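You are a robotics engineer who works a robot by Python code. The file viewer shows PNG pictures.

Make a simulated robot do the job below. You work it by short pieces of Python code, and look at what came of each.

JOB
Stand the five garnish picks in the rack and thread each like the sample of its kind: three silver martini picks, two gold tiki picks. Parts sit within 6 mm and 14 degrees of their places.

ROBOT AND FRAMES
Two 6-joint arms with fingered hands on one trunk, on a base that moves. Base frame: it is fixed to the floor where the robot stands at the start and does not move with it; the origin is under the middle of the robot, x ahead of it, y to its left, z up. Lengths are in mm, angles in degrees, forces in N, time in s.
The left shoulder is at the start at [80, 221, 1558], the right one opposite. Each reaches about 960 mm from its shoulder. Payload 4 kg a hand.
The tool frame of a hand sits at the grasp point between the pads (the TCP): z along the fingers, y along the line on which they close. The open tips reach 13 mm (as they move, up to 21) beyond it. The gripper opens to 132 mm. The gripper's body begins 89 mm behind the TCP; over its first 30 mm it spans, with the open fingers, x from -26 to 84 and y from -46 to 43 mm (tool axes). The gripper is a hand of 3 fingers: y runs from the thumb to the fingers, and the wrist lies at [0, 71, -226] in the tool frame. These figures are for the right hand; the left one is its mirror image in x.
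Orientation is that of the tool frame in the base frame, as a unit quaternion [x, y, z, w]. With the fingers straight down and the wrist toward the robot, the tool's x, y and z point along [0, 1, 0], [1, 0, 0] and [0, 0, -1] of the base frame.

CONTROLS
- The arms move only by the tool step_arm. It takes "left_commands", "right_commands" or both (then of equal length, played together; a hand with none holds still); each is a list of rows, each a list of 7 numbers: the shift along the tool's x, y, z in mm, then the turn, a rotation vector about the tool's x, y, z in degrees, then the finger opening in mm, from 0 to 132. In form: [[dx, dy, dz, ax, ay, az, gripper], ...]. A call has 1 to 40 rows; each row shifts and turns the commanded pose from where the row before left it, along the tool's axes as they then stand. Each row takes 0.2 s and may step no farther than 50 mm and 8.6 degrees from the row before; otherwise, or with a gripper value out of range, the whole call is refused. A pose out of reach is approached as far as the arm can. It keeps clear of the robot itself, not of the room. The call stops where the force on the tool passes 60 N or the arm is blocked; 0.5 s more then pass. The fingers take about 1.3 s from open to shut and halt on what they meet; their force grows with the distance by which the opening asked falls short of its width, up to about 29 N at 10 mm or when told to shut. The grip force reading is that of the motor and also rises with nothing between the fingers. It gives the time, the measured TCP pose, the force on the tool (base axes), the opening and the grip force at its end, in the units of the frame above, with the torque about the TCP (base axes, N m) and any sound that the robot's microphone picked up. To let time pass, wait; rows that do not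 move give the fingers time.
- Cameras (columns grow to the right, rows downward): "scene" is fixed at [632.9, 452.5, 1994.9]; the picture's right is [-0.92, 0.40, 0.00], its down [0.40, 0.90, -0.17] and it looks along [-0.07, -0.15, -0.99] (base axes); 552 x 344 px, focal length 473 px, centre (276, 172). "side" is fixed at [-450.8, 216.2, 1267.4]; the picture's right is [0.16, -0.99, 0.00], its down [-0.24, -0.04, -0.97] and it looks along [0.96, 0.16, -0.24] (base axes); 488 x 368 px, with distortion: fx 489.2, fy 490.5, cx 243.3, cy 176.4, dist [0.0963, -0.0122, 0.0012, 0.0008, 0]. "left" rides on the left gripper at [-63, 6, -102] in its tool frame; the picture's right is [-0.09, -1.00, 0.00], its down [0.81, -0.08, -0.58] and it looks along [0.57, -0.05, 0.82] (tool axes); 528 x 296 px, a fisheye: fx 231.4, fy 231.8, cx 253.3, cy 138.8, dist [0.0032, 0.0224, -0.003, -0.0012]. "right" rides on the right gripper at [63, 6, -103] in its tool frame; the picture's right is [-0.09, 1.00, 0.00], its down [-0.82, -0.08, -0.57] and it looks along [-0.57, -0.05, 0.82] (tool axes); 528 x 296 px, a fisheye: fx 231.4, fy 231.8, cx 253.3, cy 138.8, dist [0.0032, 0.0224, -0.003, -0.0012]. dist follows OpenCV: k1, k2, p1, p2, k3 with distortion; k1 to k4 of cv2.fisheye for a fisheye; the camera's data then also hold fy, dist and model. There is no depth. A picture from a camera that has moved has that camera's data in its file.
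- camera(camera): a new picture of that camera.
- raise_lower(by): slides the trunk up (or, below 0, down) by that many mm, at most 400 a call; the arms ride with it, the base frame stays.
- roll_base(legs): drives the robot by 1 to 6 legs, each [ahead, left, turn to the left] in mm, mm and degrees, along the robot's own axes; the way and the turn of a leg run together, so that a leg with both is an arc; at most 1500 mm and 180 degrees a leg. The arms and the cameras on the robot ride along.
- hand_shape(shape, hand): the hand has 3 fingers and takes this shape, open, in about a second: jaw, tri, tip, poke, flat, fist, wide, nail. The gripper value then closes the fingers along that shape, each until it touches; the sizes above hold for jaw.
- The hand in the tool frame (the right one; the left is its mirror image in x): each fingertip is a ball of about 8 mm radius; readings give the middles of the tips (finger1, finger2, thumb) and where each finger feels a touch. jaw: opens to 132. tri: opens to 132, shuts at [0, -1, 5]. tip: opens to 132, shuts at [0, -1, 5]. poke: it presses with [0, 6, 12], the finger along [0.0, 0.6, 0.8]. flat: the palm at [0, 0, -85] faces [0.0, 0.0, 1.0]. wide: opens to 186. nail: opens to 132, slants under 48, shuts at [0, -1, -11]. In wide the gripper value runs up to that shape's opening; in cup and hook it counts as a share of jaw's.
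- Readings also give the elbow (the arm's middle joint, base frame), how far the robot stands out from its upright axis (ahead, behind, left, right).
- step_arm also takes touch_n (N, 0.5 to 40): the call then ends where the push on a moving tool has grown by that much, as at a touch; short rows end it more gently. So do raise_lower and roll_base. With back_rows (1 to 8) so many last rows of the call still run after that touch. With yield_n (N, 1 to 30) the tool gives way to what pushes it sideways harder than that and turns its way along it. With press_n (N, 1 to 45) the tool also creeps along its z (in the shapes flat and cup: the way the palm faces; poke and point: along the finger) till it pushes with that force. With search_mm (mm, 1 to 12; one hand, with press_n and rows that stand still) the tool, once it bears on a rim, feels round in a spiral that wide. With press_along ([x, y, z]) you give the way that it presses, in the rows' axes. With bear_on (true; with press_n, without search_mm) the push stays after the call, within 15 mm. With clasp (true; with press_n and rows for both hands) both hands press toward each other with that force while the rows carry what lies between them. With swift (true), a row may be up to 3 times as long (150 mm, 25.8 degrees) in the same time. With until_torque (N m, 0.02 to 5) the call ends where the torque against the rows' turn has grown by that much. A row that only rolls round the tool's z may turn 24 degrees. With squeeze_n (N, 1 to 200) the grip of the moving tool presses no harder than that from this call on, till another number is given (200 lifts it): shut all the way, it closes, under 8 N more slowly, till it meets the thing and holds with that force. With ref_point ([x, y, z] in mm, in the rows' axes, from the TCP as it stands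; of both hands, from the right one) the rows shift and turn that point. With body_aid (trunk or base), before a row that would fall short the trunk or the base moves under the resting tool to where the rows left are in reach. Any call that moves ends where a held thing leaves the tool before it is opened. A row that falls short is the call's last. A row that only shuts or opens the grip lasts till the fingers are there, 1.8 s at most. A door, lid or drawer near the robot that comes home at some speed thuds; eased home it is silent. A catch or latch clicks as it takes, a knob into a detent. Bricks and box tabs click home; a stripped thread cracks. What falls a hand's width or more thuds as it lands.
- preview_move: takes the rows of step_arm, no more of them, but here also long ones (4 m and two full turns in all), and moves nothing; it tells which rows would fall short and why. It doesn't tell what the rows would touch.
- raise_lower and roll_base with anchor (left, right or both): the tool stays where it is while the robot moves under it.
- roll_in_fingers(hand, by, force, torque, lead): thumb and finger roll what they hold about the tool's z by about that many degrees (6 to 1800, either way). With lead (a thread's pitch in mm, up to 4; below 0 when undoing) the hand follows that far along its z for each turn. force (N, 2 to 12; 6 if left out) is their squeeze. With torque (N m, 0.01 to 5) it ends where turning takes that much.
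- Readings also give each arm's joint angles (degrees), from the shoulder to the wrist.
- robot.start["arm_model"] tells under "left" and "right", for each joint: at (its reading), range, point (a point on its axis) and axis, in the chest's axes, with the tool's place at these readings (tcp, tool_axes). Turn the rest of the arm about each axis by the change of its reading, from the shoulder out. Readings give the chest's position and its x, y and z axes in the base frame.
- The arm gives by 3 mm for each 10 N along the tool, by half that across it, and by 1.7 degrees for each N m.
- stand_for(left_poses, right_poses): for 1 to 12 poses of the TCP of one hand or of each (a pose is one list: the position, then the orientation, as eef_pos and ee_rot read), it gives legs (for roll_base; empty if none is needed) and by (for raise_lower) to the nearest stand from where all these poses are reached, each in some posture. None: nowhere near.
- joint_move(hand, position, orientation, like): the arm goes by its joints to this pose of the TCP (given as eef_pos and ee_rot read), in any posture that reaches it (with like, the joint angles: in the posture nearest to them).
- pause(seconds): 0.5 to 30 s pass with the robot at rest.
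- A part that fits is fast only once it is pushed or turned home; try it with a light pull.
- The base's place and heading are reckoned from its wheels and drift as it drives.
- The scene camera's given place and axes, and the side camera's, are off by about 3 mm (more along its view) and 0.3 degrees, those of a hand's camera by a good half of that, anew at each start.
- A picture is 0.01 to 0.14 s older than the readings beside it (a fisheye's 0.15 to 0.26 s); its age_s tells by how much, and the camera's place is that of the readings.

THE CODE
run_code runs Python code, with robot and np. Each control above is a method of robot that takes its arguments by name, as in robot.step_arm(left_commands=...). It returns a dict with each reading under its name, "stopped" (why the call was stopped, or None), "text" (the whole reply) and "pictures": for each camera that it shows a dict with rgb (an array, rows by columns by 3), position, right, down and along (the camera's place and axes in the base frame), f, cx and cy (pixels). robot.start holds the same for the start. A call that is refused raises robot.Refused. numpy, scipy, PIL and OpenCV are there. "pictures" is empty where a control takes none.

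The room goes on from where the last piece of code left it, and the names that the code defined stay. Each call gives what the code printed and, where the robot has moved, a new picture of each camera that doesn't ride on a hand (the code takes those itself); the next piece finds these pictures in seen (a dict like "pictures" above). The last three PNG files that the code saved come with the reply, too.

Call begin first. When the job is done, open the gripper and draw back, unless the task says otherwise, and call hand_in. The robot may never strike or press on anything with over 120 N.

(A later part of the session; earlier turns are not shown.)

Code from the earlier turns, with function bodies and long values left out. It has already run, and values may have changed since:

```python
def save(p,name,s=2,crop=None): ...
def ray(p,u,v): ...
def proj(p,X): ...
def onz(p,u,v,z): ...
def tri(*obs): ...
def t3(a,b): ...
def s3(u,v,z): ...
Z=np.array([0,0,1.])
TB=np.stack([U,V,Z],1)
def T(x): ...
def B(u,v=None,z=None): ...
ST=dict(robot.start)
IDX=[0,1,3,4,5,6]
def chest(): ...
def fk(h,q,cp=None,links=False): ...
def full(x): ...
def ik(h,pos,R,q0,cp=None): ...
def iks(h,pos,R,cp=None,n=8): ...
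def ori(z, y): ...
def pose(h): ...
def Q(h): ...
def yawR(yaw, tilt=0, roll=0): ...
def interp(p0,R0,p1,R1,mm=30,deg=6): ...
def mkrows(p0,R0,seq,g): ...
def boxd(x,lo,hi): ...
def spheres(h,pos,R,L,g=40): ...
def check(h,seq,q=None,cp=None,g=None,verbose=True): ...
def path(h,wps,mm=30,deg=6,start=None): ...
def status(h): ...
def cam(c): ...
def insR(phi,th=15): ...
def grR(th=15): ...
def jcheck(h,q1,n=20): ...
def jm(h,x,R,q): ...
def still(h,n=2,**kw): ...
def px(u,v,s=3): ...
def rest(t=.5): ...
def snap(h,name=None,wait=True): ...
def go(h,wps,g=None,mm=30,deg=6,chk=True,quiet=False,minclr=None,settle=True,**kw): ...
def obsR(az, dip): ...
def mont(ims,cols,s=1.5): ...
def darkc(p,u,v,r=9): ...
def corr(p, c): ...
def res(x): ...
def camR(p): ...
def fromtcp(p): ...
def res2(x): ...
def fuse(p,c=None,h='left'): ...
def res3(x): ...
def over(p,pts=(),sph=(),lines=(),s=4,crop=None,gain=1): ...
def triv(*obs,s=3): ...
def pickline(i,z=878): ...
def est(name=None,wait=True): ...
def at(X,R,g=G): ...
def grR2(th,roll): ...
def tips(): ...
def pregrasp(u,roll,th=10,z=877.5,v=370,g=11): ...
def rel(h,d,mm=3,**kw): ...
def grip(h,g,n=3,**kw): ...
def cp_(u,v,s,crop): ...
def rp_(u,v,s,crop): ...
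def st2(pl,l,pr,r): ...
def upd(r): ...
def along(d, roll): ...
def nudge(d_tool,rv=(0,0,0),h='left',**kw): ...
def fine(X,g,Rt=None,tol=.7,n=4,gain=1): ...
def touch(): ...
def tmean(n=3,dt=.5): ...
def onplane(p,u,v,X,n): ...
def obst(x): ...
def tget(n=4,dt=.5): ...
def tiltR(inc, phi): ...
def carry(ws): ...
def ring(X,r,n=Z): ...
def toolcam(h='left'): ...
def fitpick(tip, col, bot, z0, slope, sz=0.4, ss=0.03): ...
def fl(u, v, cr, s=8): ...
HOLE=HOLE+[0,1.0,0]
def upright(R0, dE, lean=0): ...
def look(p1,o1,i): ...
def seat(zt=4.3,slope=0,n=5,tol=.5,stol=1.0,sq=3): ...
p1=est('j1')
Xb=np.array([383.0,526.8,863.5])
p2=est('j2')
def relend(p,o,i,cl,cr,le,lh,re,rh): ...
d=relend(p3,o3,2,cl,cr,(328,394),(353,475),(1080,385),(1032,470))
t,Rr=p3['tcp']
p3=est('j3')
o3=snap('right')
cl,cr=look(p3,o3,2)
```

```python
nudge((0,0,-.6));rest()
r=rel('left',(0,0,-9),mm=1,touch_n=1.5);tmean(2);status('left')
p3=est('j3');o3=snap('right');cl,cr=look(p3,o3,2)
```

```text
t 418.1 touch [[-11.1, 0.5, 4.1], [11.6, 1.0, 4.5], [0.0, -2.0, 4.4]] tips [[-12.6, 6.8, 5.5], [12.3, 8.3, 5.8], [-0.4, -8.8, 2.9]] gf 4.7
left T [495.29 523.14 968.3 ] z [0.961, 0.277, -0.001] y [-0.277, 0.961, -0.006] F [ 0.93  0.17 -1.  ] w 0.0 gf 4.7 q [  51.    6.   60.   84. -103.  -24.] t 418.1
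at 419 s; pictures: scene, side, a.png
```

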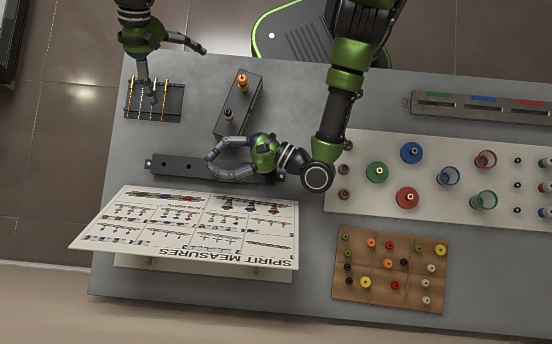

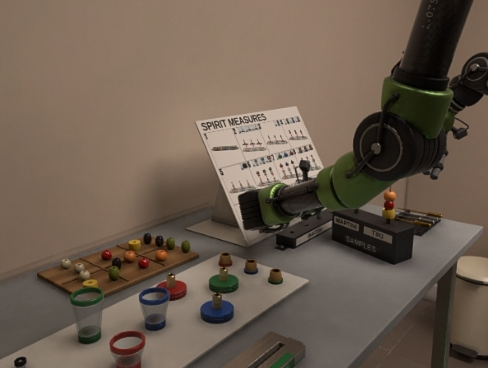

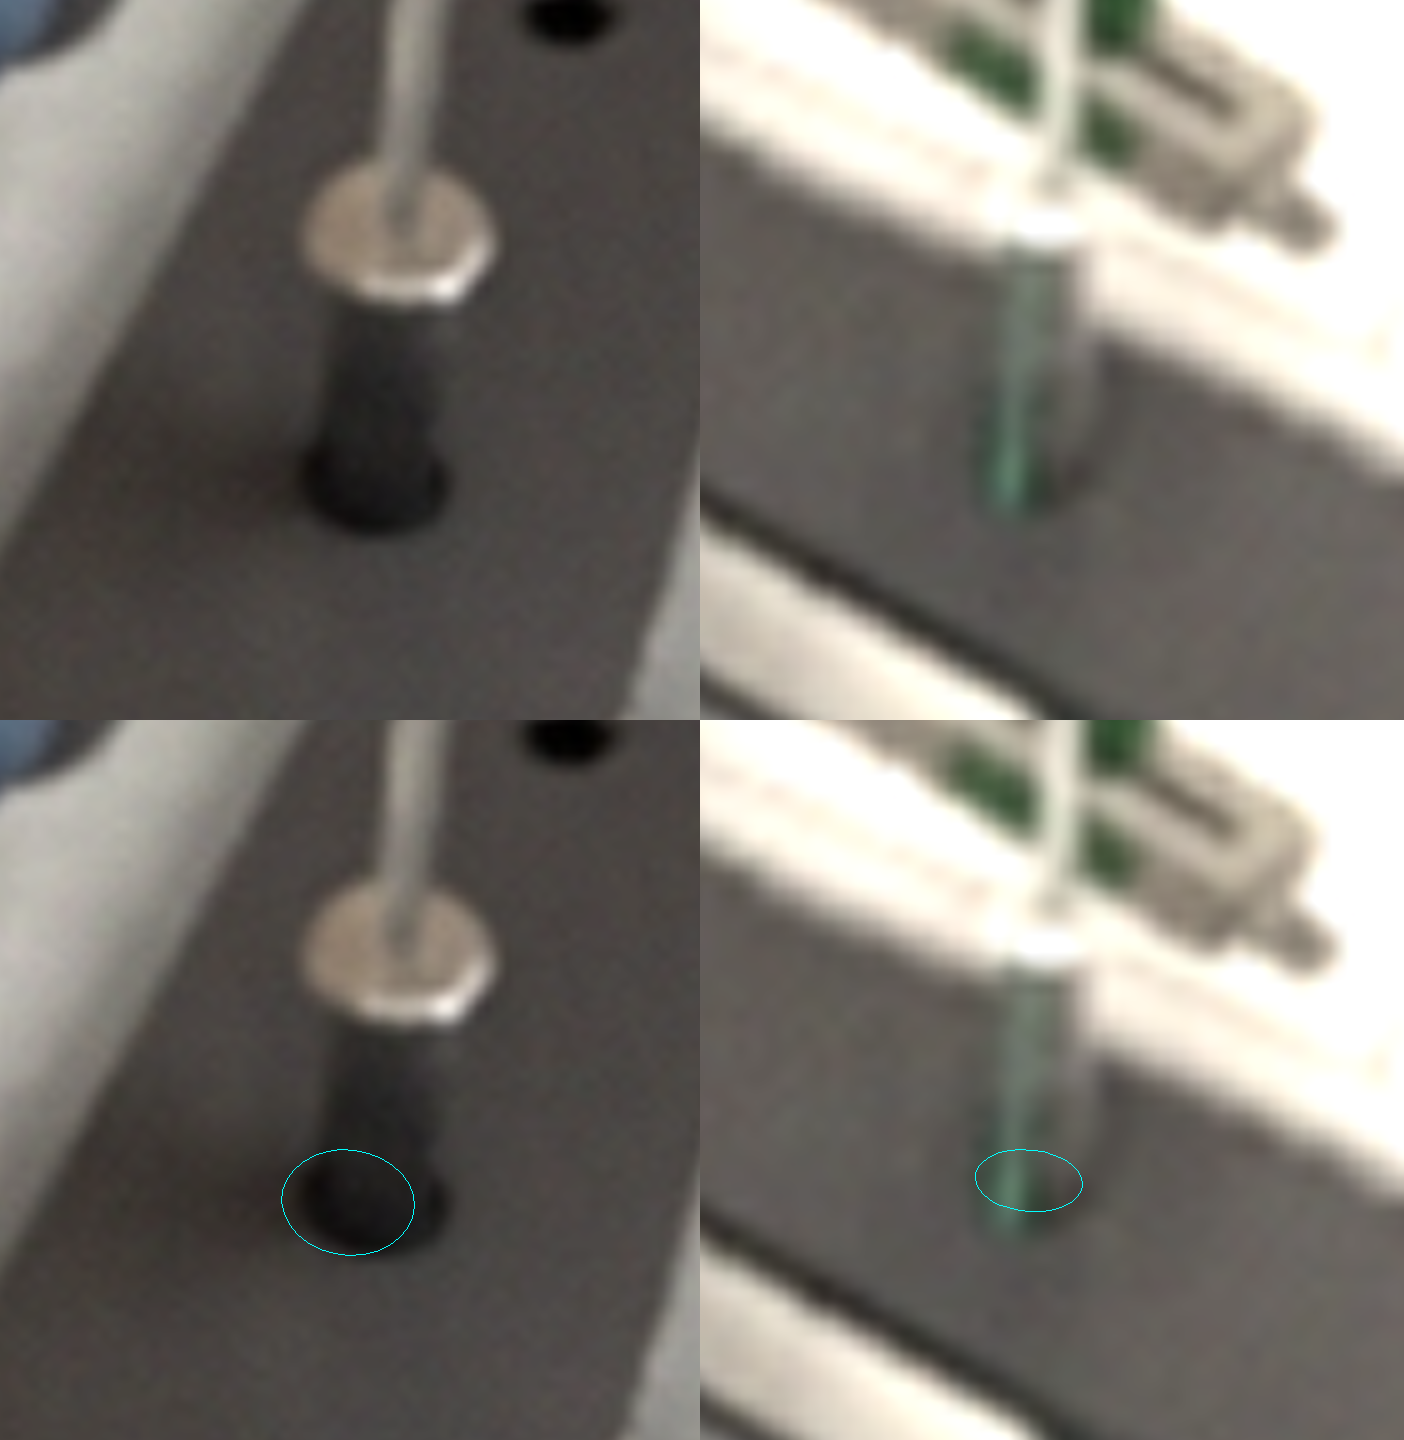

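```python
r=rel('left',(0,0,-20),mm=1.3,touch_n=1.5);tmean(2);status('left')
grip('left',6,2);grip('left',24,3)
upd(robot.step_arm(left_commands=[[-5,0,-4,0,0,0,24]]*3+[[-10,0,-4,0,0,0,30]]*4));rest();status('left')
p3=est('j3');o3=snap('right')
save(np.vstack([p3['rgb'],o3['rgb'][::-1,::-1]]),'a.png',2.4)
```

```text
STOPPED stopped in row 16 (left hand): the force on the tool changed by as much as was asked; the commanded pose now lies on the row's line, as far along as the tool got
t 424.5 touch [[-11.0, 1.2, 4.0], [12.4, 0.6, 3.8], [-0.2, -1.8, 4.4]] tips [[-12.6, 6.8, 5.5], [12.3, 8.3, 5.8], [-0.4, -8.8, 2.9]] gf 5.2
left T [495.61 522.97 950.9 ] z [0.961, 0.276, -0.001] y [-0.276, 0.961, -0.004] F [-0.54  0.16  0.6 ] w 0.0 gf 5.2 q [  51.    8.   54.   83. -102.  -28.] t 424.5
left T [ 468.11  514.63 1006.1 ] z [0.96, 0.278, -0.001] y [-0.278, 0.96, -0.004] F [-0.07 -0.5   0.3 ] w 28.1 gf 0.2 q [  55.    1.   73.   85. -108.  -16.] t 429.2
at 430 s; pictures: scene, side, a.png
```

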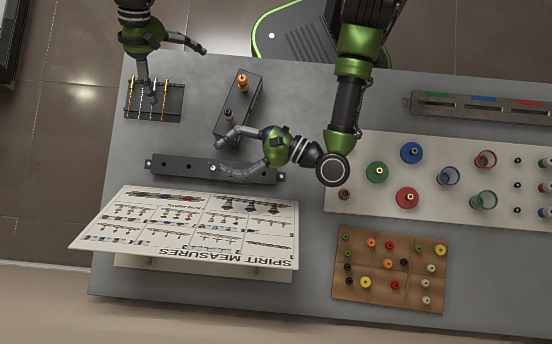

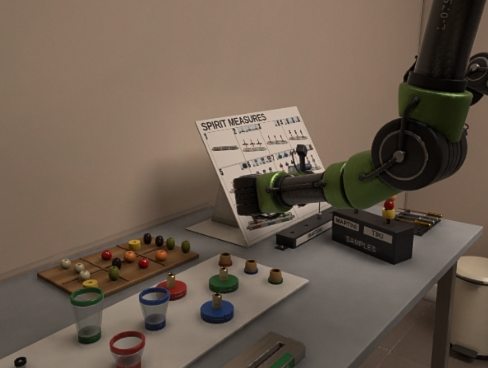

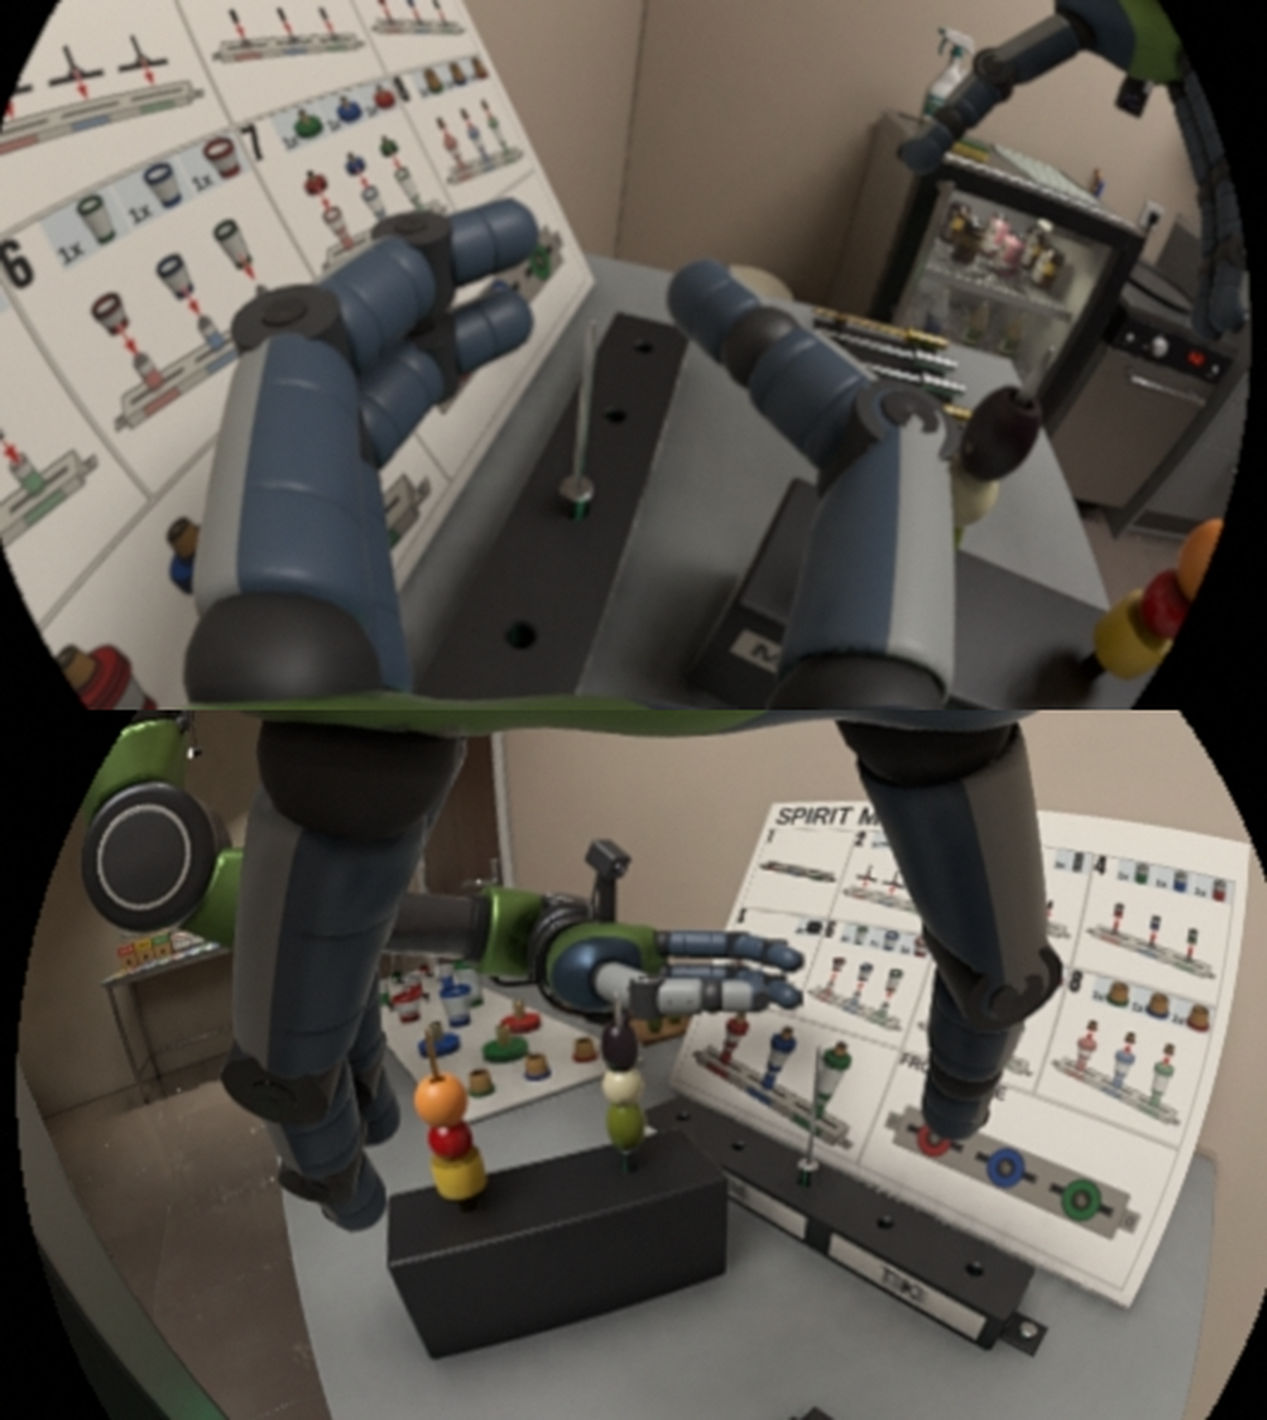

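```python
FILLED=[2]
_ob2=obst
def obst(x):
    d=_ob2(x)
    d['picks']=np.min([boxd(x,HOLE[i]-[3,3,10],HOLE[i]+[3,3,93]) for i in FILLED],0)
    d['tray']=boxd(x,[602,308,860],[744,424,883]);d['rack']=boxd(x,[356,502,860],[650,550,885])
    return d
_sp=spheres
def spheres(h,pos,R,L,g=40):
    sx=1 if h=='right' else -1
    S=[([8*sx,-12,-108],35),([8*sx,10,-108],35),([0,5,-140],42),([0,40,-185],42),([0,71,-226],52),([63*sx,6,-110],24),([40*sx,6,-115],22)]
    for x in(-12,12): S+=[([x,g/2+8,5],8),([x,g/2*.8+28,-9],10),([x,g/2*.5+42,-45],12),([x,35,-80],13)]
    S+=[([0,-g/2-8,5],9),([0,-g/2*.8-22,-15],11),([0,-g/2*.5-42,-45],13),([0,-30,-80],14)]
    c=[pos+R@np.array(a,float) for a,_ in S];r=[b for _,b in S]
    if L is not None:
        for t,rr in [(0,66),(.2,55),(.35,52),(.5,38),(.65,38),(.8,45)]: c.append(L[3]+(L[5]-L[3])*t);r.append(rr)
        for t in np.linspace(0,.8,4): c.append(L[1]+(L[3]-L[1])*t);r.append(60)
    return np.array(c)@TB,np.array(r)
go('right',[((760,230,1060),obsR(135,58)),((850,250,1020),obsR(135,55))],minclr=20)
np.set_printoptions(precision=1)
for x in[(690,430,985)]:
  for dip in(10,20,30,40):
    q=full([0,0,90,30,-50,100])
    for phi in(35,45,55,65,75,85,95,112):
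        if phi==75: q=full([0,10,70,70,15,50])
        e,b,q=check('left',[(B(x),insR(phi,dip))],q=q,g=3,verbose=False);print(dip,phi,'%.0f'%e,q[IDX].round(0),{k:int(v) for k,v in b.items() if v<50})
```

```text
right T [ 849.61  248.42 1018.  ] z [-0.405, 0.41, -0.817] y [-0.71, -0.704, -0.001] F [ 0.26 -0.88 -0.4 ] w 132.0 gf 0.0 q [  -6.   34.   59. -140.   59.   -7.] t 433.6
10 35 0 [  8.  -3.  81.  92. -42.  -3.] {'box': 45, 'smp': -31}
10 45 0 [  2.  -5.  83.  97. -26.  -5.] {'box': 45, 'smp': -23}
10 55 0 [ -5.  -4.  82. 116. -10. -21.] {'smp': 10}
10 65 0 [-12.  -2.  79.  58.   9.  39.] {'smp': 46}
10 75 0 [-17.   2.  75.  79.  23.  21.] {}
10 85 0 [-20.   8.  69.  84.  36.  20.] {}
10 95 0 [-23.  14.  60.  86.  48.  21.] {}
10 112 0 [-24.  30.  34.  87.  66.  31.] {}
20 35 0 [  8.  -3.  88.  74. -44.  21.] {'smp': 0}
20 45 0 [  2.  -5.  89.  68. -29.  30.] {'smp': 3}
20 55 0 [ -5.  -4.  89.  48. -15.  53.] {'smp': 23}
20 65 0 [-10.  -2.  87. -26. -11. 130.] {}
20 75 0 [-15.   1.  83. 117.  21. -10.] {}
20 85 0 [-19.   6.  77. 107.  34.   3.] {}
20 95 0 [-21.  12.  70. 103.  45.  10.] {}
20 112 0 [-23.  25.  51. 100.  62.  22.] {}
30 35 0 [  8.  -2.  92.  60. -50.  41.] {'smp': 32}
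30 45 0 [  3.  -3.  94.  50. -38.  54.] {'smp': 39}
30 55 0 [ -3.  -3.  93.  31. -27.  76.] {}
30 65 0 [ -9.  -1.  92.  -1. -23. 112.] {}
30 75 0 [-13.   2.  88. 148.  27. -34.] {}
30 85 0 [-17.   6.  83. 130.  35. -14.] {}
30 95 0 [-19.  11.  77. 120.  45.  -1.] {}
30 112 0 [-21.  21.  62. 112.  60.  15.] {}
40 35 0 [  8.   1.  94.  51. -59.  56.] {}
40 45 0 [  3.  -0.  96.  42. -48.  69.] {}
40 55 0 [ -1.  -0.  96.  28. -40.  86.] {}
40 65 0 [ -6.   1.  95.   8. -35. 109.] {}
40 75 3 [-11.   3.  91. 164.  35. -44.] {}
40 85 0 [-14.   7.  88. 149.  40. -26.] {}
40 95 0 [-16.  11.  83. 137.  47. -10.] {}
40 112 0 [-19.  19.  70. 125.  59.   9.] {}
at 434 s; pictures: scene, side
```

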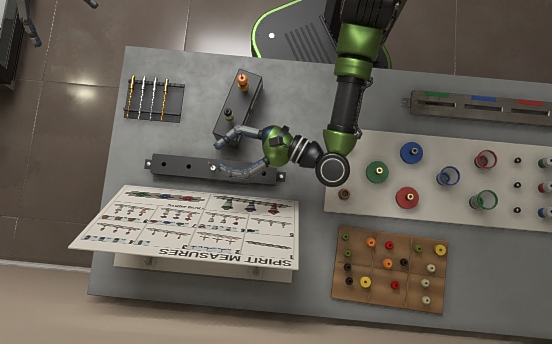

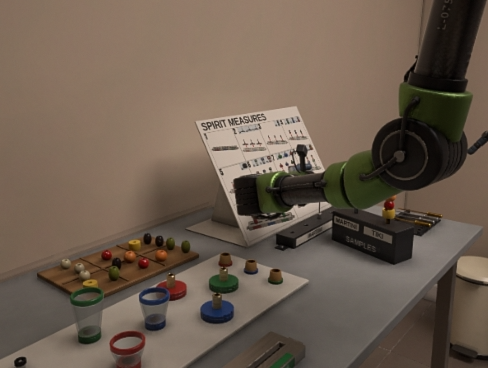

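```python
XA=(720,410,990);RA=insR(54,20);RB=insR(76,8)
BACK=[((470,530,1045),tiltR(85,20)),((610,545,1045),tiltR(70,22)),((700,470,1020),tiltR(60,40)),(XA,RA)]
e,b,qA=check('left',path('left',BACK),g=20)
qB,e=ik('left',B(XA),RB,full([-17,2,75,75,25,25]));print(qB,e)
H4=[((690,450,985),insR(90,5)),((600,510,985),insR(108,0)),((565,521,965),insR(114,0))]
check('left',path('left',H4+[((565,521,930),None)],start=(B(XA),RB)),q=qB,g=3)
check('left',path('left',[((680,470,985),insR(90,5)),((623,521,965),insR(102,0)),((623,521,930),None)],start=(B(XA),RB)),q=qB,g=3)
go('left',BACK,g=20,minclr=12)
jcheck('left',qB)
```

```text
ikerr 0.0 {'table': 108, 'wall': 258, 'sign': 81, 'box': 88, 'smp': 29, 'mat': 97, 'picks': 40, 'tray': 86, 'rack': 107} 
 qend [ -9.  -1.  87.  37. -13.  65.] min [  -9.   -2.   80.   37. -105.  -10.] max [ 55.   6.  94.  85. -13.  65.] maxstep 13.0
[-20.9   7.1   0.   68.6  76.3  28.4  23.9] 3.3987885417740255e-13
ikerr 0.0 {'table': 17, 'wall': 306, 'sign': 67, 'box': 28, 'smp': 45, 'mat': 277, 'picks': 33, 'tray': 0, 'rack': 23} 
 qend [-10.  23.  27.  66.  64.  46.] min [-21.   9.  27.  66.  33.  25.] max [-10.  23.  66.  76.  64.  46.] maxstep 12.0
ikerr 0.0 {'table': 17, 'wall': 308, 'sign': 67, 'box': 64, 'smp': 50, 'mat': 284, 'picks': 82, 'tray': 0, 'rack': 23} 
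 qend [-11.  28.  19.  54.  59.  54.] min [-20.   8.  19.  54.  32.  25.] max [-11.  28.  66.  75.  59.  54.] maxstep 17.0
left T [718.6 409.5 990.3] z [0.553, 0.761, -0.339] y [-0.808, 0.589, 0.001] F [-0.4 -0.  -0.3] w 18.9 gf 0.0 q [ -9.  -2.  87.  35. -13.  66.] t 437.5
{'table': 105, 'wall': 409, 'sign': 186, 'box': 103, 'smp': 48, 'mat': 264, 'picks': 181, 'tray': 85, 'rack': 120} [716.9 405.5 988.9] [ 740.2  412.2 1006.7]
at 438 s; pictures: scene, side
```

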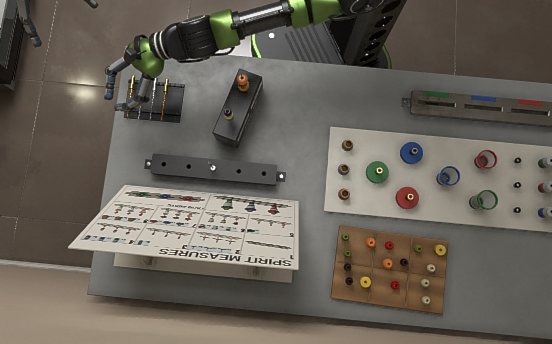

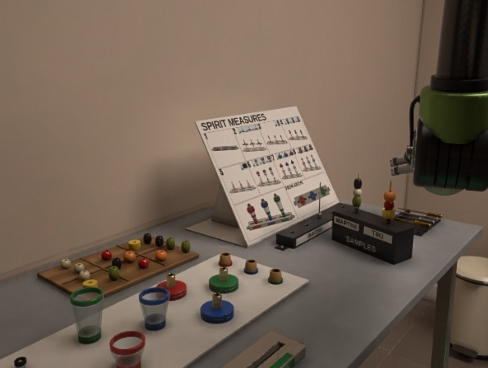

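```python
upd(robot.raise_lower(by=-25));rest();go('left',[(XA,RA)])
for i,phis in[(3,(102,106,110,114)),(4,(88,92,96,100))]:
    for phi in phis:
        R=insR(phi,2);e,b,q=check('left',[(B(at(HOLE[i]-[0,0,14],R,[60,0,5])),R)],q=full([-10,20,40,70,60,40]),g=3,verbose=False);print(i,phi,'%.0f'%e,q[IDX].round(0),{k:int(v) for k,v in b.items() if v<50})
qA=Q('left').copy();qB,e=ik('left',B(XA),RB,full([-17,2,75,75,25,25]));b=jcheck('left',qB)
t0=ST['clock'];jm('left',XA,RB,qB);print(ST['clock']-t0)
```

```text
left T [719.5 412.2 992. ] z [0.553, 0.76, -0.342] y [-0.808, 0.589, 0.002] F [-0.3 -0.6 -0.3] w 18.9 gf 0.0 q [ -9.  -3.  92.  27. -17.  74.] t 440.2
3 102 0 [-7.  6. 59. 66. 46. 36.] {'table': 25, 'box': 9, 'smp': 20, 'picks': 23, 'tray': 12, 'rack': 23}
3 106 0 [-9.  9. 55. 69. 50. 34.] {'table': 25, 'box': 19, 'smp': 30, 'picks': 25, 'tray': 10, 'rack': 23}
3 110 0 [-9. 12. 51. 71. 55. 34.] {'table': 25, 'box': 25, 'smp': 36, 'picks': 27, 'tray': 10, 'rack': 23}
3 114 0 [-10.  15.  46.  73.  59.  34.] {'table': 25, 'box': 28, 'smp': 42, 'picks': 29, 'tray': 7, 'rack': 23}
4 88 0 [-6.  8. 57. 49. 34. 48.] {'table': 25, 'box': 9, 'smp': 13, 'tray': 10, 'rack': 23}
4 92 0 [-7. 10. 54. 55. 38. 44.] {'table': 25, 'box': 19, 'smp': 26, 'tray': 10, 'rack': 23}
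4 96 0 [-9. 13. 50. 59. 43. 41.] {'table': 25, 'box': 32, 'smp': 34, 'tray': 10, 'rack': 23}
4 100 0 [-10.  16.  45.  63.  48.  40.] {'table': 25, 'box': 46, 'smp': 42, 'tray': 7, 'rack': 23}
{'table': 106, 'wall': 409, 'sign': 188, 'box': 101, 'smp': 47, 'mat': 255, 'picks': 181, 'tray': 86, 'rack': 123} [717.3 399.4 990. ] [ 746.8  410.1 1020.7]
None
left T [719.7 410.1 991. ] z [0.238, 0.961, -0.139] y [-0.971, 0.241, 0.005] F [-0.6  0.6 -0.2] w 18.9 gf 0.0 q [-21.   5.  76.  86.  28.  13.] t 442.3
2.1000000000000227
at 442 s; pictures: scene, side
```

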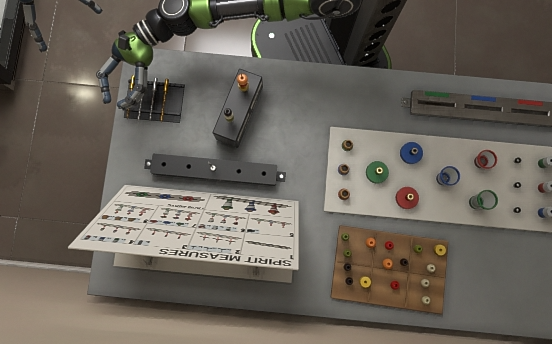

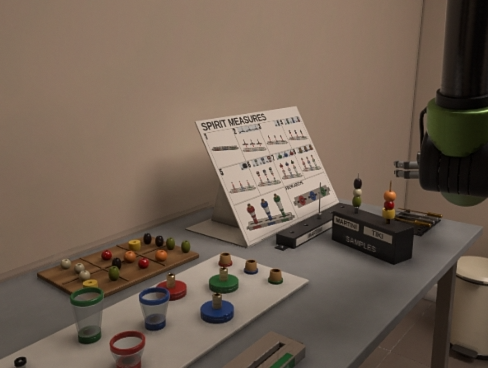

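```python
XA=(725,405,995);RA=insR(53,14);RB=insR(68,8)
qA,e=ik('left',B(XA),RA,qA);qB,e2=ik('left',B(XA),RB,qB);print(qA,e,qB,e2)
go('left',[(XA,RB)],minclr=15);jcheck('left',qA);jm('left',XA,RA,qA)
UPP=[((700,390,985),insR(55,40)),((665,375,960),insR(75,70))]
dF=np.array([0,1,0.03])
R1=along(dF,0);X1=np.array([644.5,370.5,877.6]);G=np.array([0,0.2,4.4])
go('left',UPP+[(at(X1+[0,0,35],R1,G),R1)],g=12,minclr=10);still('left',3);est()
go('left',[(at(X1+[0,0,14],R1,G),R1)],mm=6,quiet=True);p=fine(X1+[0,0,14],G,R1,n=2)
t,Rr=p['tcp'];print(ST['left_gripper_width'])
save(over(p,lines=[pickline(i,877.6) for i in(1,2)],pts=[t+Rr@G,t+Rr@G-14*Z],s=5,crop=(170,10,350,210),gain=1.4),'a.png',1)
```

```text
[-9.6 -2.2  0.  88.4 45.4 -9.8 52.8] 1.2858251790170467e-09 [-18.3   2.5   0.   79.2  83.9  17.2  13.5] 8.104086637846533e-13
left T [724.2 406.4 993.6] z [0.375, 0.916, -0.14] y [-0.926, 0.379, -0.003] F [-1.  -0.4  0.8] w 18.9 gf 0.1 q [-19.   2.  80.  84.  17.  14.] t 444.5
{'table': 113, 'wall': 412, 'sign': 191, 'box': 90, 'smp': 42, 'mat': 251, 'picks': 188, 'tray': 91, 'rack': 127} [722.6 401.6 995. ] [ 734.1  405.  1010.2]
None
left T [724.9 404.8 996.4] z [0.582, 0.776, -0.243] y [-0.8, 0.601, 0.003] F [-0.2 -0.  -0.1] w 18.9 gf 0.1 q [-10.  -3.  90.  40. -10.  58.] t 446.2
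left T [645.  371.9 916.3] z [0.004, 0.03, -1.0] y [-1.0, -0.002, -0.004] F [-0.6  0.   0.1] w 10.3 gf 0.0 q [ -0.   7.  93.  19. -64. 148.] t 450.2
 err [-0.4  0.7 -1. ] [-0.  0.  0.]
 err [0.6 0.6 0.3] [-0.   0.   0.1]
10.3
at 455 s; pictures: scene, side, a.png
```

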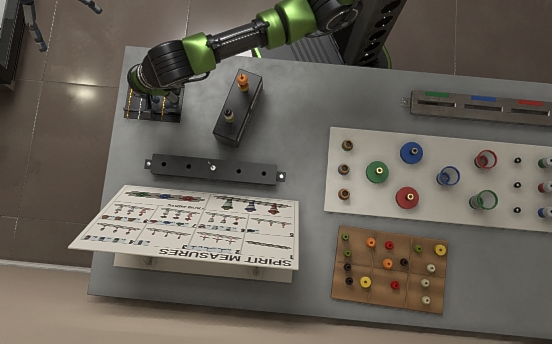

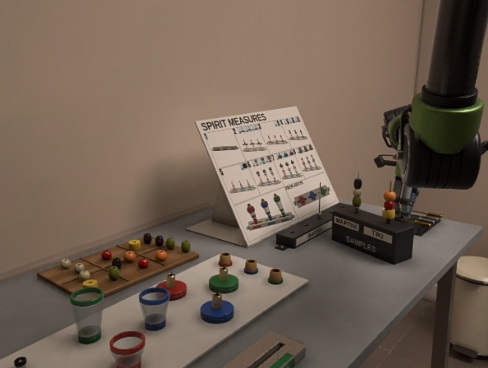

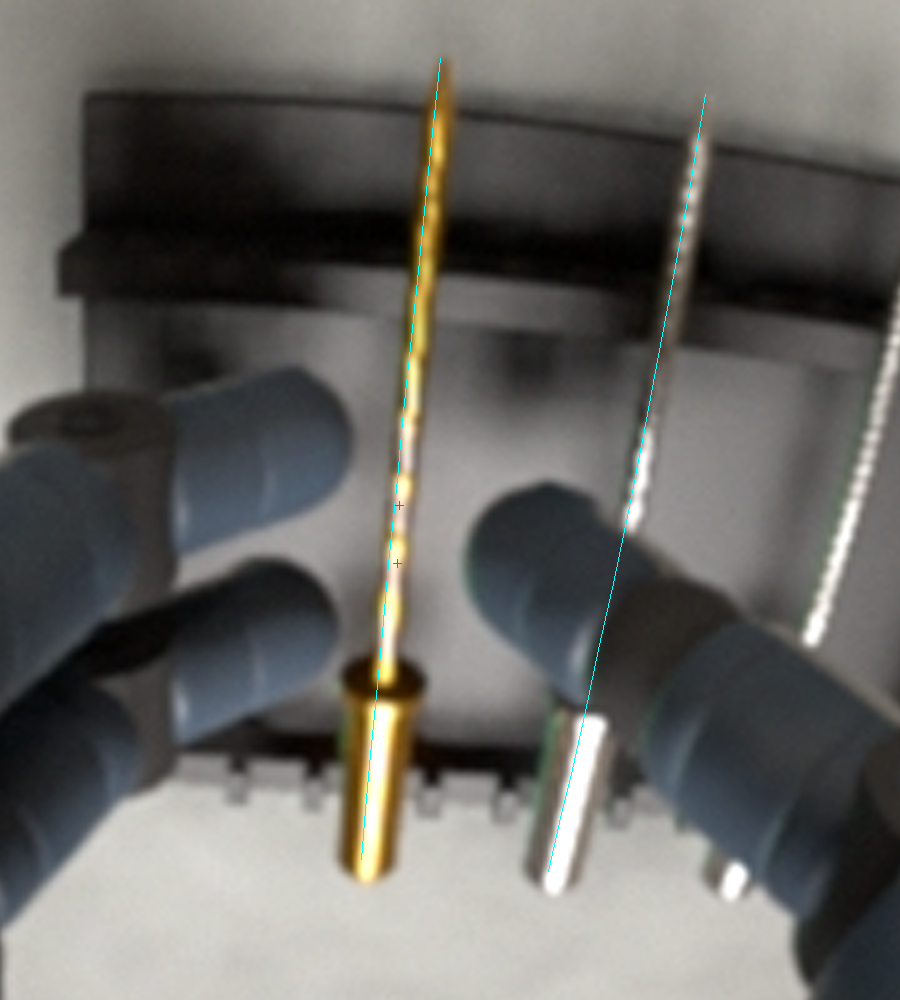

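```python
np.set_printoptions(precision=2)
G=np.array([0,0.2,5.0])
go('left',[(at(X1,R1,G),R1)],mm=3,quiet=True,touch_n=3);p=est('g');t,Rr=p['tcp'];print(Rr.T@(B(X1)-t));touch()
grip('left',6,2,squeeze_n=3);grip('left',0,1,squeeze_n=3);a=seat(zt=4.2,slope=-.8,stol=.7)
p1=est('g1');save(np.hstack([over(q,s=5,crop=(200,10,320,210),gain=1.4) for q in(p,p1)]),'a.png',1);status('left')
```

```text
[ 0.01 -0.96  5.48]
t 457.1 w 10.3 gf 0.1 tips [[-12.7, 14.3, 5.6], [12.1, 13.6, 5.1], [-0.3, -16.4, 4.7]] touch None
z 5.91 slope 0.40 [[-12.0, 2.2, 5.7], [12.2, 2.1, 6.1], [-0.0, -0.9, 5.9]]
z 5.48 slope 0.30 [[-11.7, 2.2, 5.7], [10.8, 2.1, 6.0], [0.0, -0.9, 5.1]]
z 4.05 slope -1.12 [[-11.1, 0.8, 4.9], [12.3, 0.8, 3.8], [0.0, -2.1, 3.8]]
left T [643.36 369.93 880.83] z [-0.004, 0.083, -0.997] y [-1.0, -0.001, 0.004] F [-0.56  0.6  -0.3 ] w 0.9 gf 2.8 q [ -2.   6.  89.  16. -58. 147.] t 473.8
at 474 s; pictures: scene, side, a.png
```

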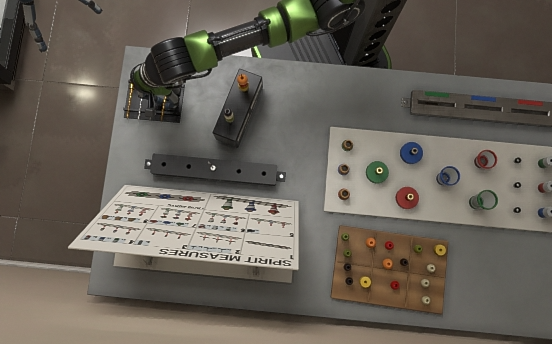

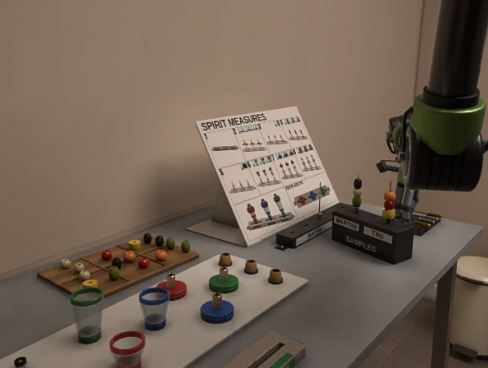

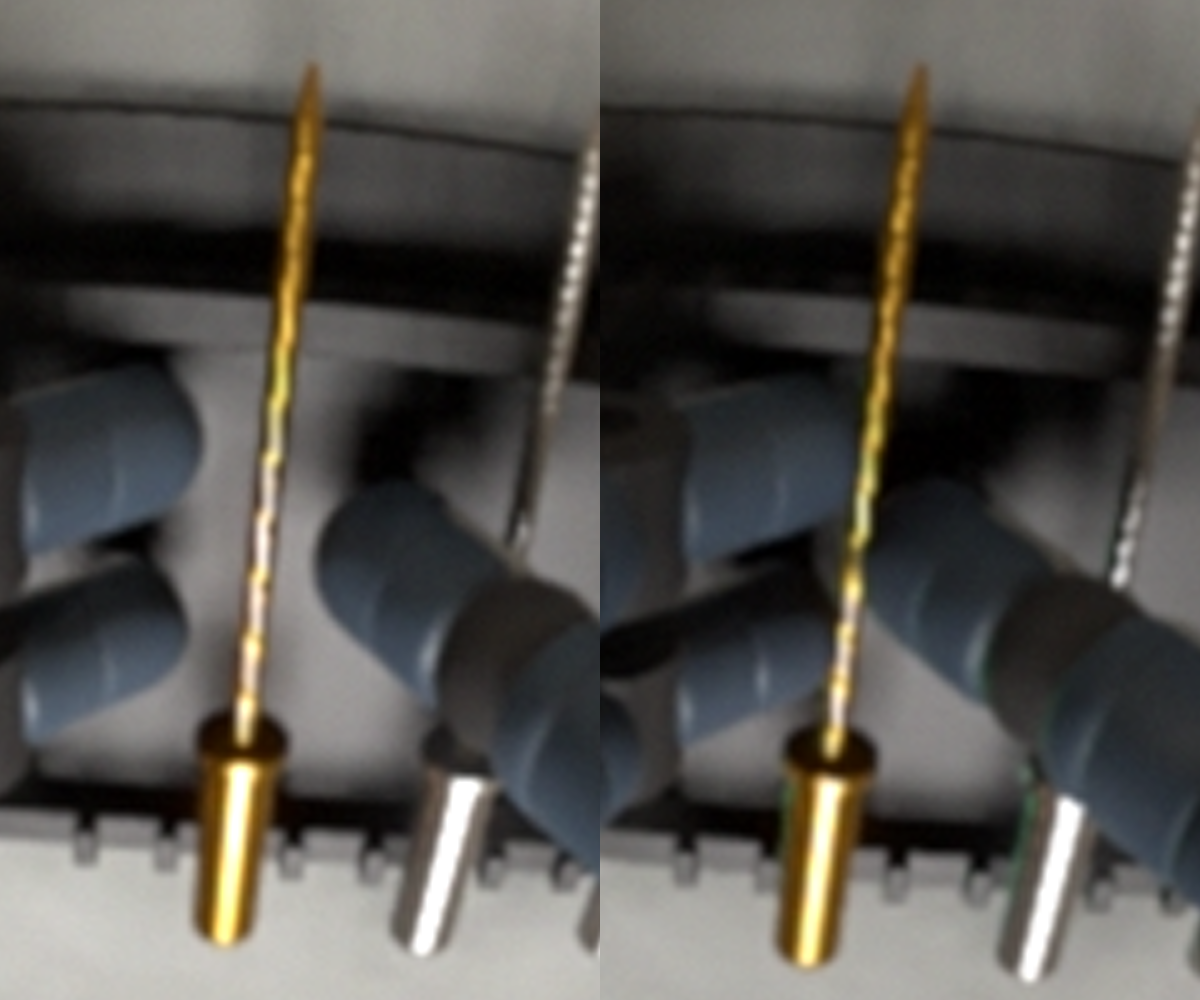

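```python
grip('left',0,2,squeeze_n=5);tmean(2)
rel('left',(0,0,6),mm=1.5);tmean(3);rel('left',(0,0,7),mm=1.5);tmean(4)
p2=est('g2');save(np.hstack([over(q,s=5,crop=(200,10,320,210),gain=1.4) for q in(p1,p2)]),'a.png',1)
o1=snap('right');save(o1['rgb'][::-1,::-1],'b.png',7,(170,130,330,280))
```

```text
t 475.4 touch [[-10.8, 0.6, 5.3], [11.9, 1.5, 4.1], [-0.1, -1.8, 4.4]] tips [[-12.0, 6.6, 5.1], [12.4, 7.7, 5.8], [-0.5, -9.5, 4.2]] gf 5.3
t 478.7 touch [[-11.3, 1.5, 5.0], [11.8, 1.0, 4.2], [0.0, -2.5, 4.0]] tips [[-12.0, 6.6, 5.1], [12.4, 7.7, 5.8], [-0.5, -9.5, 4.2]] gf 4.8
t 482.6 touch [[-11.4, 1.2, 4.8], [12.4, 0.6, 4.1], [0.0, -2.1, 3.7]] tips [[-12.0, 6.6, 5.1], [12.4, 7.7, 5.8], [-0.5, -9.5, 4.2]] gf 5.0
at 484 s; pictures: scene, side, a.png, b.png
```

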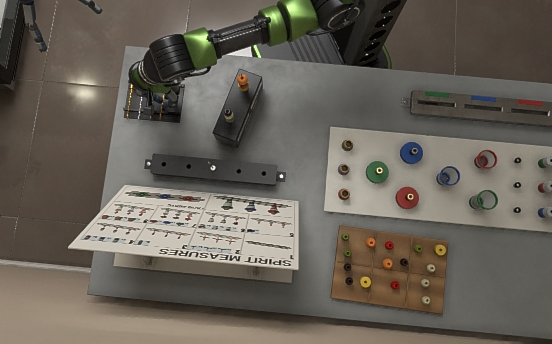

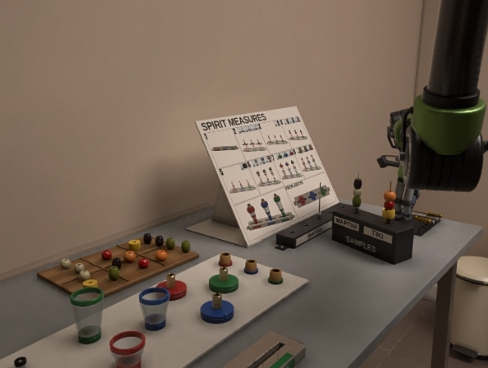

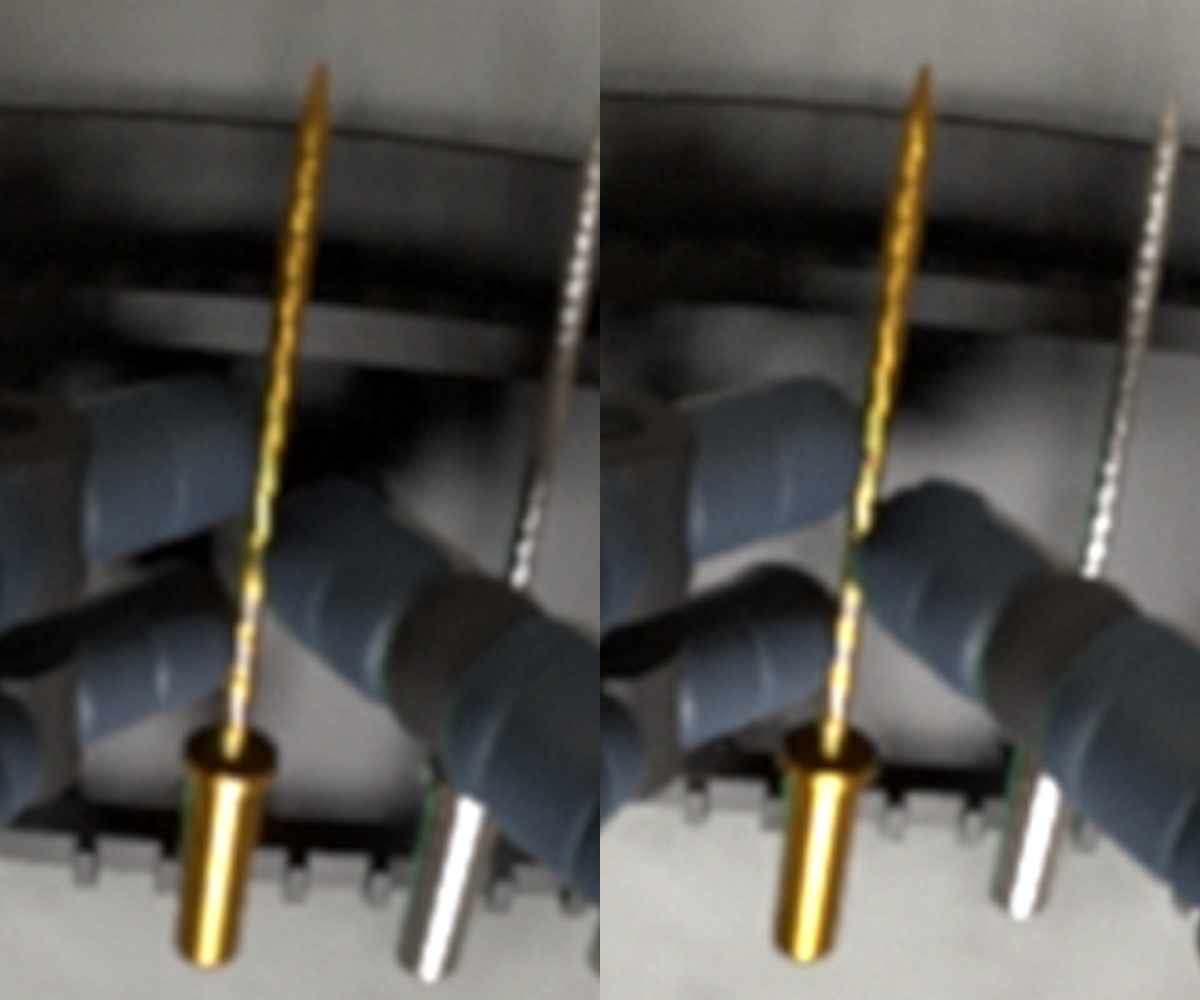

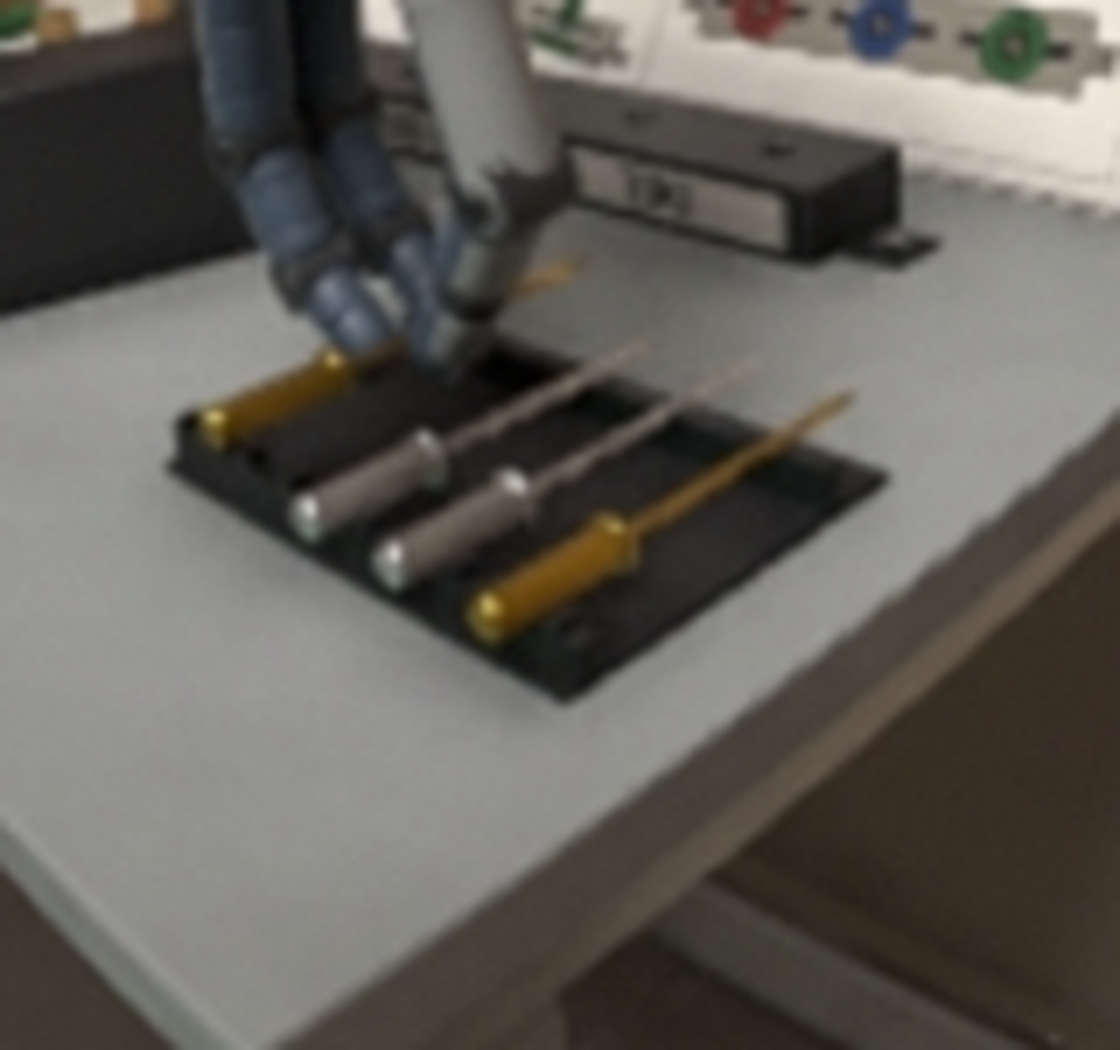

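```python
def togold(i,phi):
    carry([((650,372,930),insR(85,78)),((665,375,960),insR(72,62)),((700,390,980),insR(55,38)),(XA,RA)])
    qb,e=ik('left',B(XA),RB,qB);assert min(jcheck('left',qb).values())>15
    jm('left',XA,RB,qb);tmean(2)
    carry([((690,455,990),insR(88,5)),((HOLE[i][0]+30,515,985),insR(phi-4,2)),((HOLE[i][0]+1,523,960),insR(phi,0))])
togold(3,110)
p3=est('k3');o3=snap('right')
save(np.vstack([p3['rgb'],o3['rgb'][::-1,::-1]]),'b.png',2.4)
cl,cr=look(p3,o3,3)
```

```text
ikerr 0.0 {'table': 25, 'wall': 400, 'sign': 190, 'box': 100, 'smp': 70, 'mat': 250, 'picks': 150, 'tray': 3, 'rack': 111} 
 qend [ -4.   6.  96.  12. -62. 144.] min [ -4.   6.  91.  12. -62. 144.] max [ -2.   6.  96.  15. -60. 146.] maxstep 2.0
Traceback (most recent call last):
  File "code79", line 7, in <module>
    togold(3,110)
    ~~~~~~^^^^^^^
  File "code79", line 3, in togold
    carry([((650,372,930),insR(85,78)),((665,375,960),insR(72,62)),((700,390,980),insR(55,38)),(XA,RA)])
    ~~~~~^^^^^^^^^^^^^^^^^^^^^^^^^^^^^^^^^^^^^^^^^^^^^^^^^^^^^^^^^^^^^^^^^^^^^^^^^^^^^^^^^^^^^^^^^^^^^^^
  File "code55", line 5, in carry
    r=go('left',[w],mm=12,deg=2.5,minclr=10,quiet=True)
  File "code13", line 8, in go
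    check(h,seq); raise RuntimeError('ik/clearance')
                  ^^^^^^^^^^^^^^^^^^^^^^^^^^^^^^^^^^
RuntimeError: ik/clearance
at 484 s; pictures: none, as the robot has not moved
```

```python
rel('left',(0,0,15),mm=3);tmean(2)
togold(3,110)
p3=est('k3');o3=snap('right')
save(np.vstack([p3['rgb'],o3['rgb'][::-1,::-1]]),'b.png',2.4)
cl,cr=look(p3,o3,3)
```

```text
t 486.5 touch [[-10.8, 0.4, 5.1], [12.1, 1.2, 4.3], [0.1, -2.3, 4.3]] tips [[-12.0, 6.6, 5.1], [12.2, 6.8, 4.7], [-0.5, -9.5, 4.2]] gf 4.7
[650.79 371.53 930.1 ] [5.6 4.8 5.4]
[664.98 375.83 960.2 ] [4.6 4.7 5.2]
[700.18 388.42 976.9 ] [5.3 4.2 4.8]
[724.52 405.98 996.1 ] [5.6 4.2 4.2]
{'table': 111, 'wall': 418, 'sign': 197, 'box': 93, 'smp': 44, 'mat': 251, 'picks': 193, 'tray': 91, 'rack': 134} [722.9  400.55 995.  ] [ 735.61  405.   1012.9 ]
Traceback (most recent call last):
  File "code80", line 3, in <module>
    togold(3,110)
    ~~~~~~^^^^^^^
  File "code79", line 5, in togold
    jm('left',XA,RB,qb);tmean(2)
    ~~^^^^^^^^^^^^^^^^^
  File "code9", line 9, in jm
    r=upd(robot.joint_move(hand=h,position=B(x).tolist(),orientation=Rot.from_matrix(R).as_quat().tolist(),like=list(map(float,q))))
          ~~~~~~~~~~~~~~~~^^^^^^^^^^^^^^^^^^^^^^^^^^^^^^^^^^^^^^^^^^^^^^^^^^^^^^^^^^^^^^^^^^^^^^^^^^^^^^^^^^^^^^^^^^^^^^^^^^^^^^^^^
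Refused: it found no way there; nothing moved
at 502 s; pictures: scene, side
```

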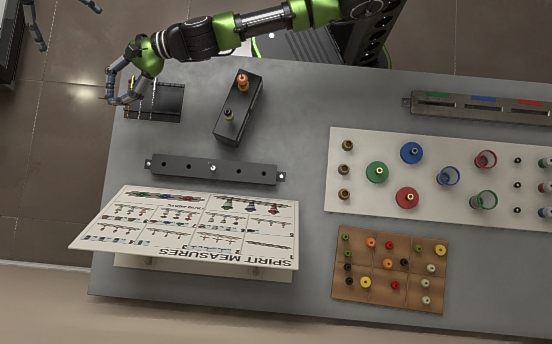

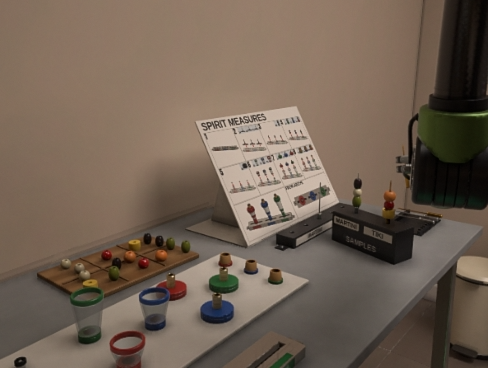

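```python
status('left');print(qB)
q0=Q('left');q1=ik('left',B(XA),insR(72,8),qB)[0];print(q0,q1)
def jseq(qs,n=10):
    out=[];qa=qs[0]
    for qb in qs[1:]:
        out+=[fk('left',qa+(qb-qa)*s) for s in np.linspace(0,1,n+1)[1:]];qa=qb
    return out
seq=jseq([q0,q1],14);p0,R0=fk('left',q0)
rows=mkrows(p0,R0,seq,0);print(np.array(rows).round(1))
print(robot.preview_move(left_commands=rows)['text'])
```

```text
left T [724.52 405.98 996.1 ] z [0.586, 0.772, -0.247] y [-0.796, 0.605, 0.003] F [-0.39 -0.33 -0.4 ] w 0.8 gf 5.2 q [-10.  -3.  90.  41. -11.  57.] t 501.9
[-18.32   2.53   0.    79.17  83.89  17.15  13.51]
[ -9.7  -2.9   0.   90.1  41.1 -10.8  57.2] [-20.2    4.11   0.    77.5   85.93  22.95  12.25]
[[-4.8 -4.5  0.5 -0.2 -1.5 -1.   0. ]
 [-4.2 -3.6  0.6 -0.5 -1.3 -1.   0. ]
 [-3.4 -2.7  0.7 -0.7 -1.2 -0.9  0. ]
 [-2.7 -1.9  0.7 -0.9 -1.1 -0.8  0. ]
 [-1.9 -1.1  0.7 -1.1 -0.9 -0.7  0. ]
 [-1.1 -0.4  0.6 -1.3 -0.8 -0.5  0. ]
 [-0.3  0.3  0.6 -1.4 -0.6 -0.4  0. ]
 [ 0.5  0.9  0.5 -1.6 -0.4 -0.2  0. ]
 [ 1.4  1.4  0.3 -1.7 -0.3 -0.   0. ]
 [ 2.2  1.8  0.1 -1.8 -0.1  0.1  0. ]
 [ 3.   2.2 -0.  -1.8  0.   0.3  0. ]
 [ 3.8  2.5 -0.3 -1.9  0.2  0.6  0. ]
 [ 4.6  2.7 -0.5 -1.9  0.3  0.8  0. ]
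 [ 5.4  2.9 -0.7 -1.9  0.5  1.   0. ]]
every row is in reach
left fingertips at the last pose, as now bent (base frame): [[832.0, 14.0, 1003.0], [831.0, 11.0, 980.0], [841.0, -1.0, 992.0]]
at 502 s; pictures: scene, side
```

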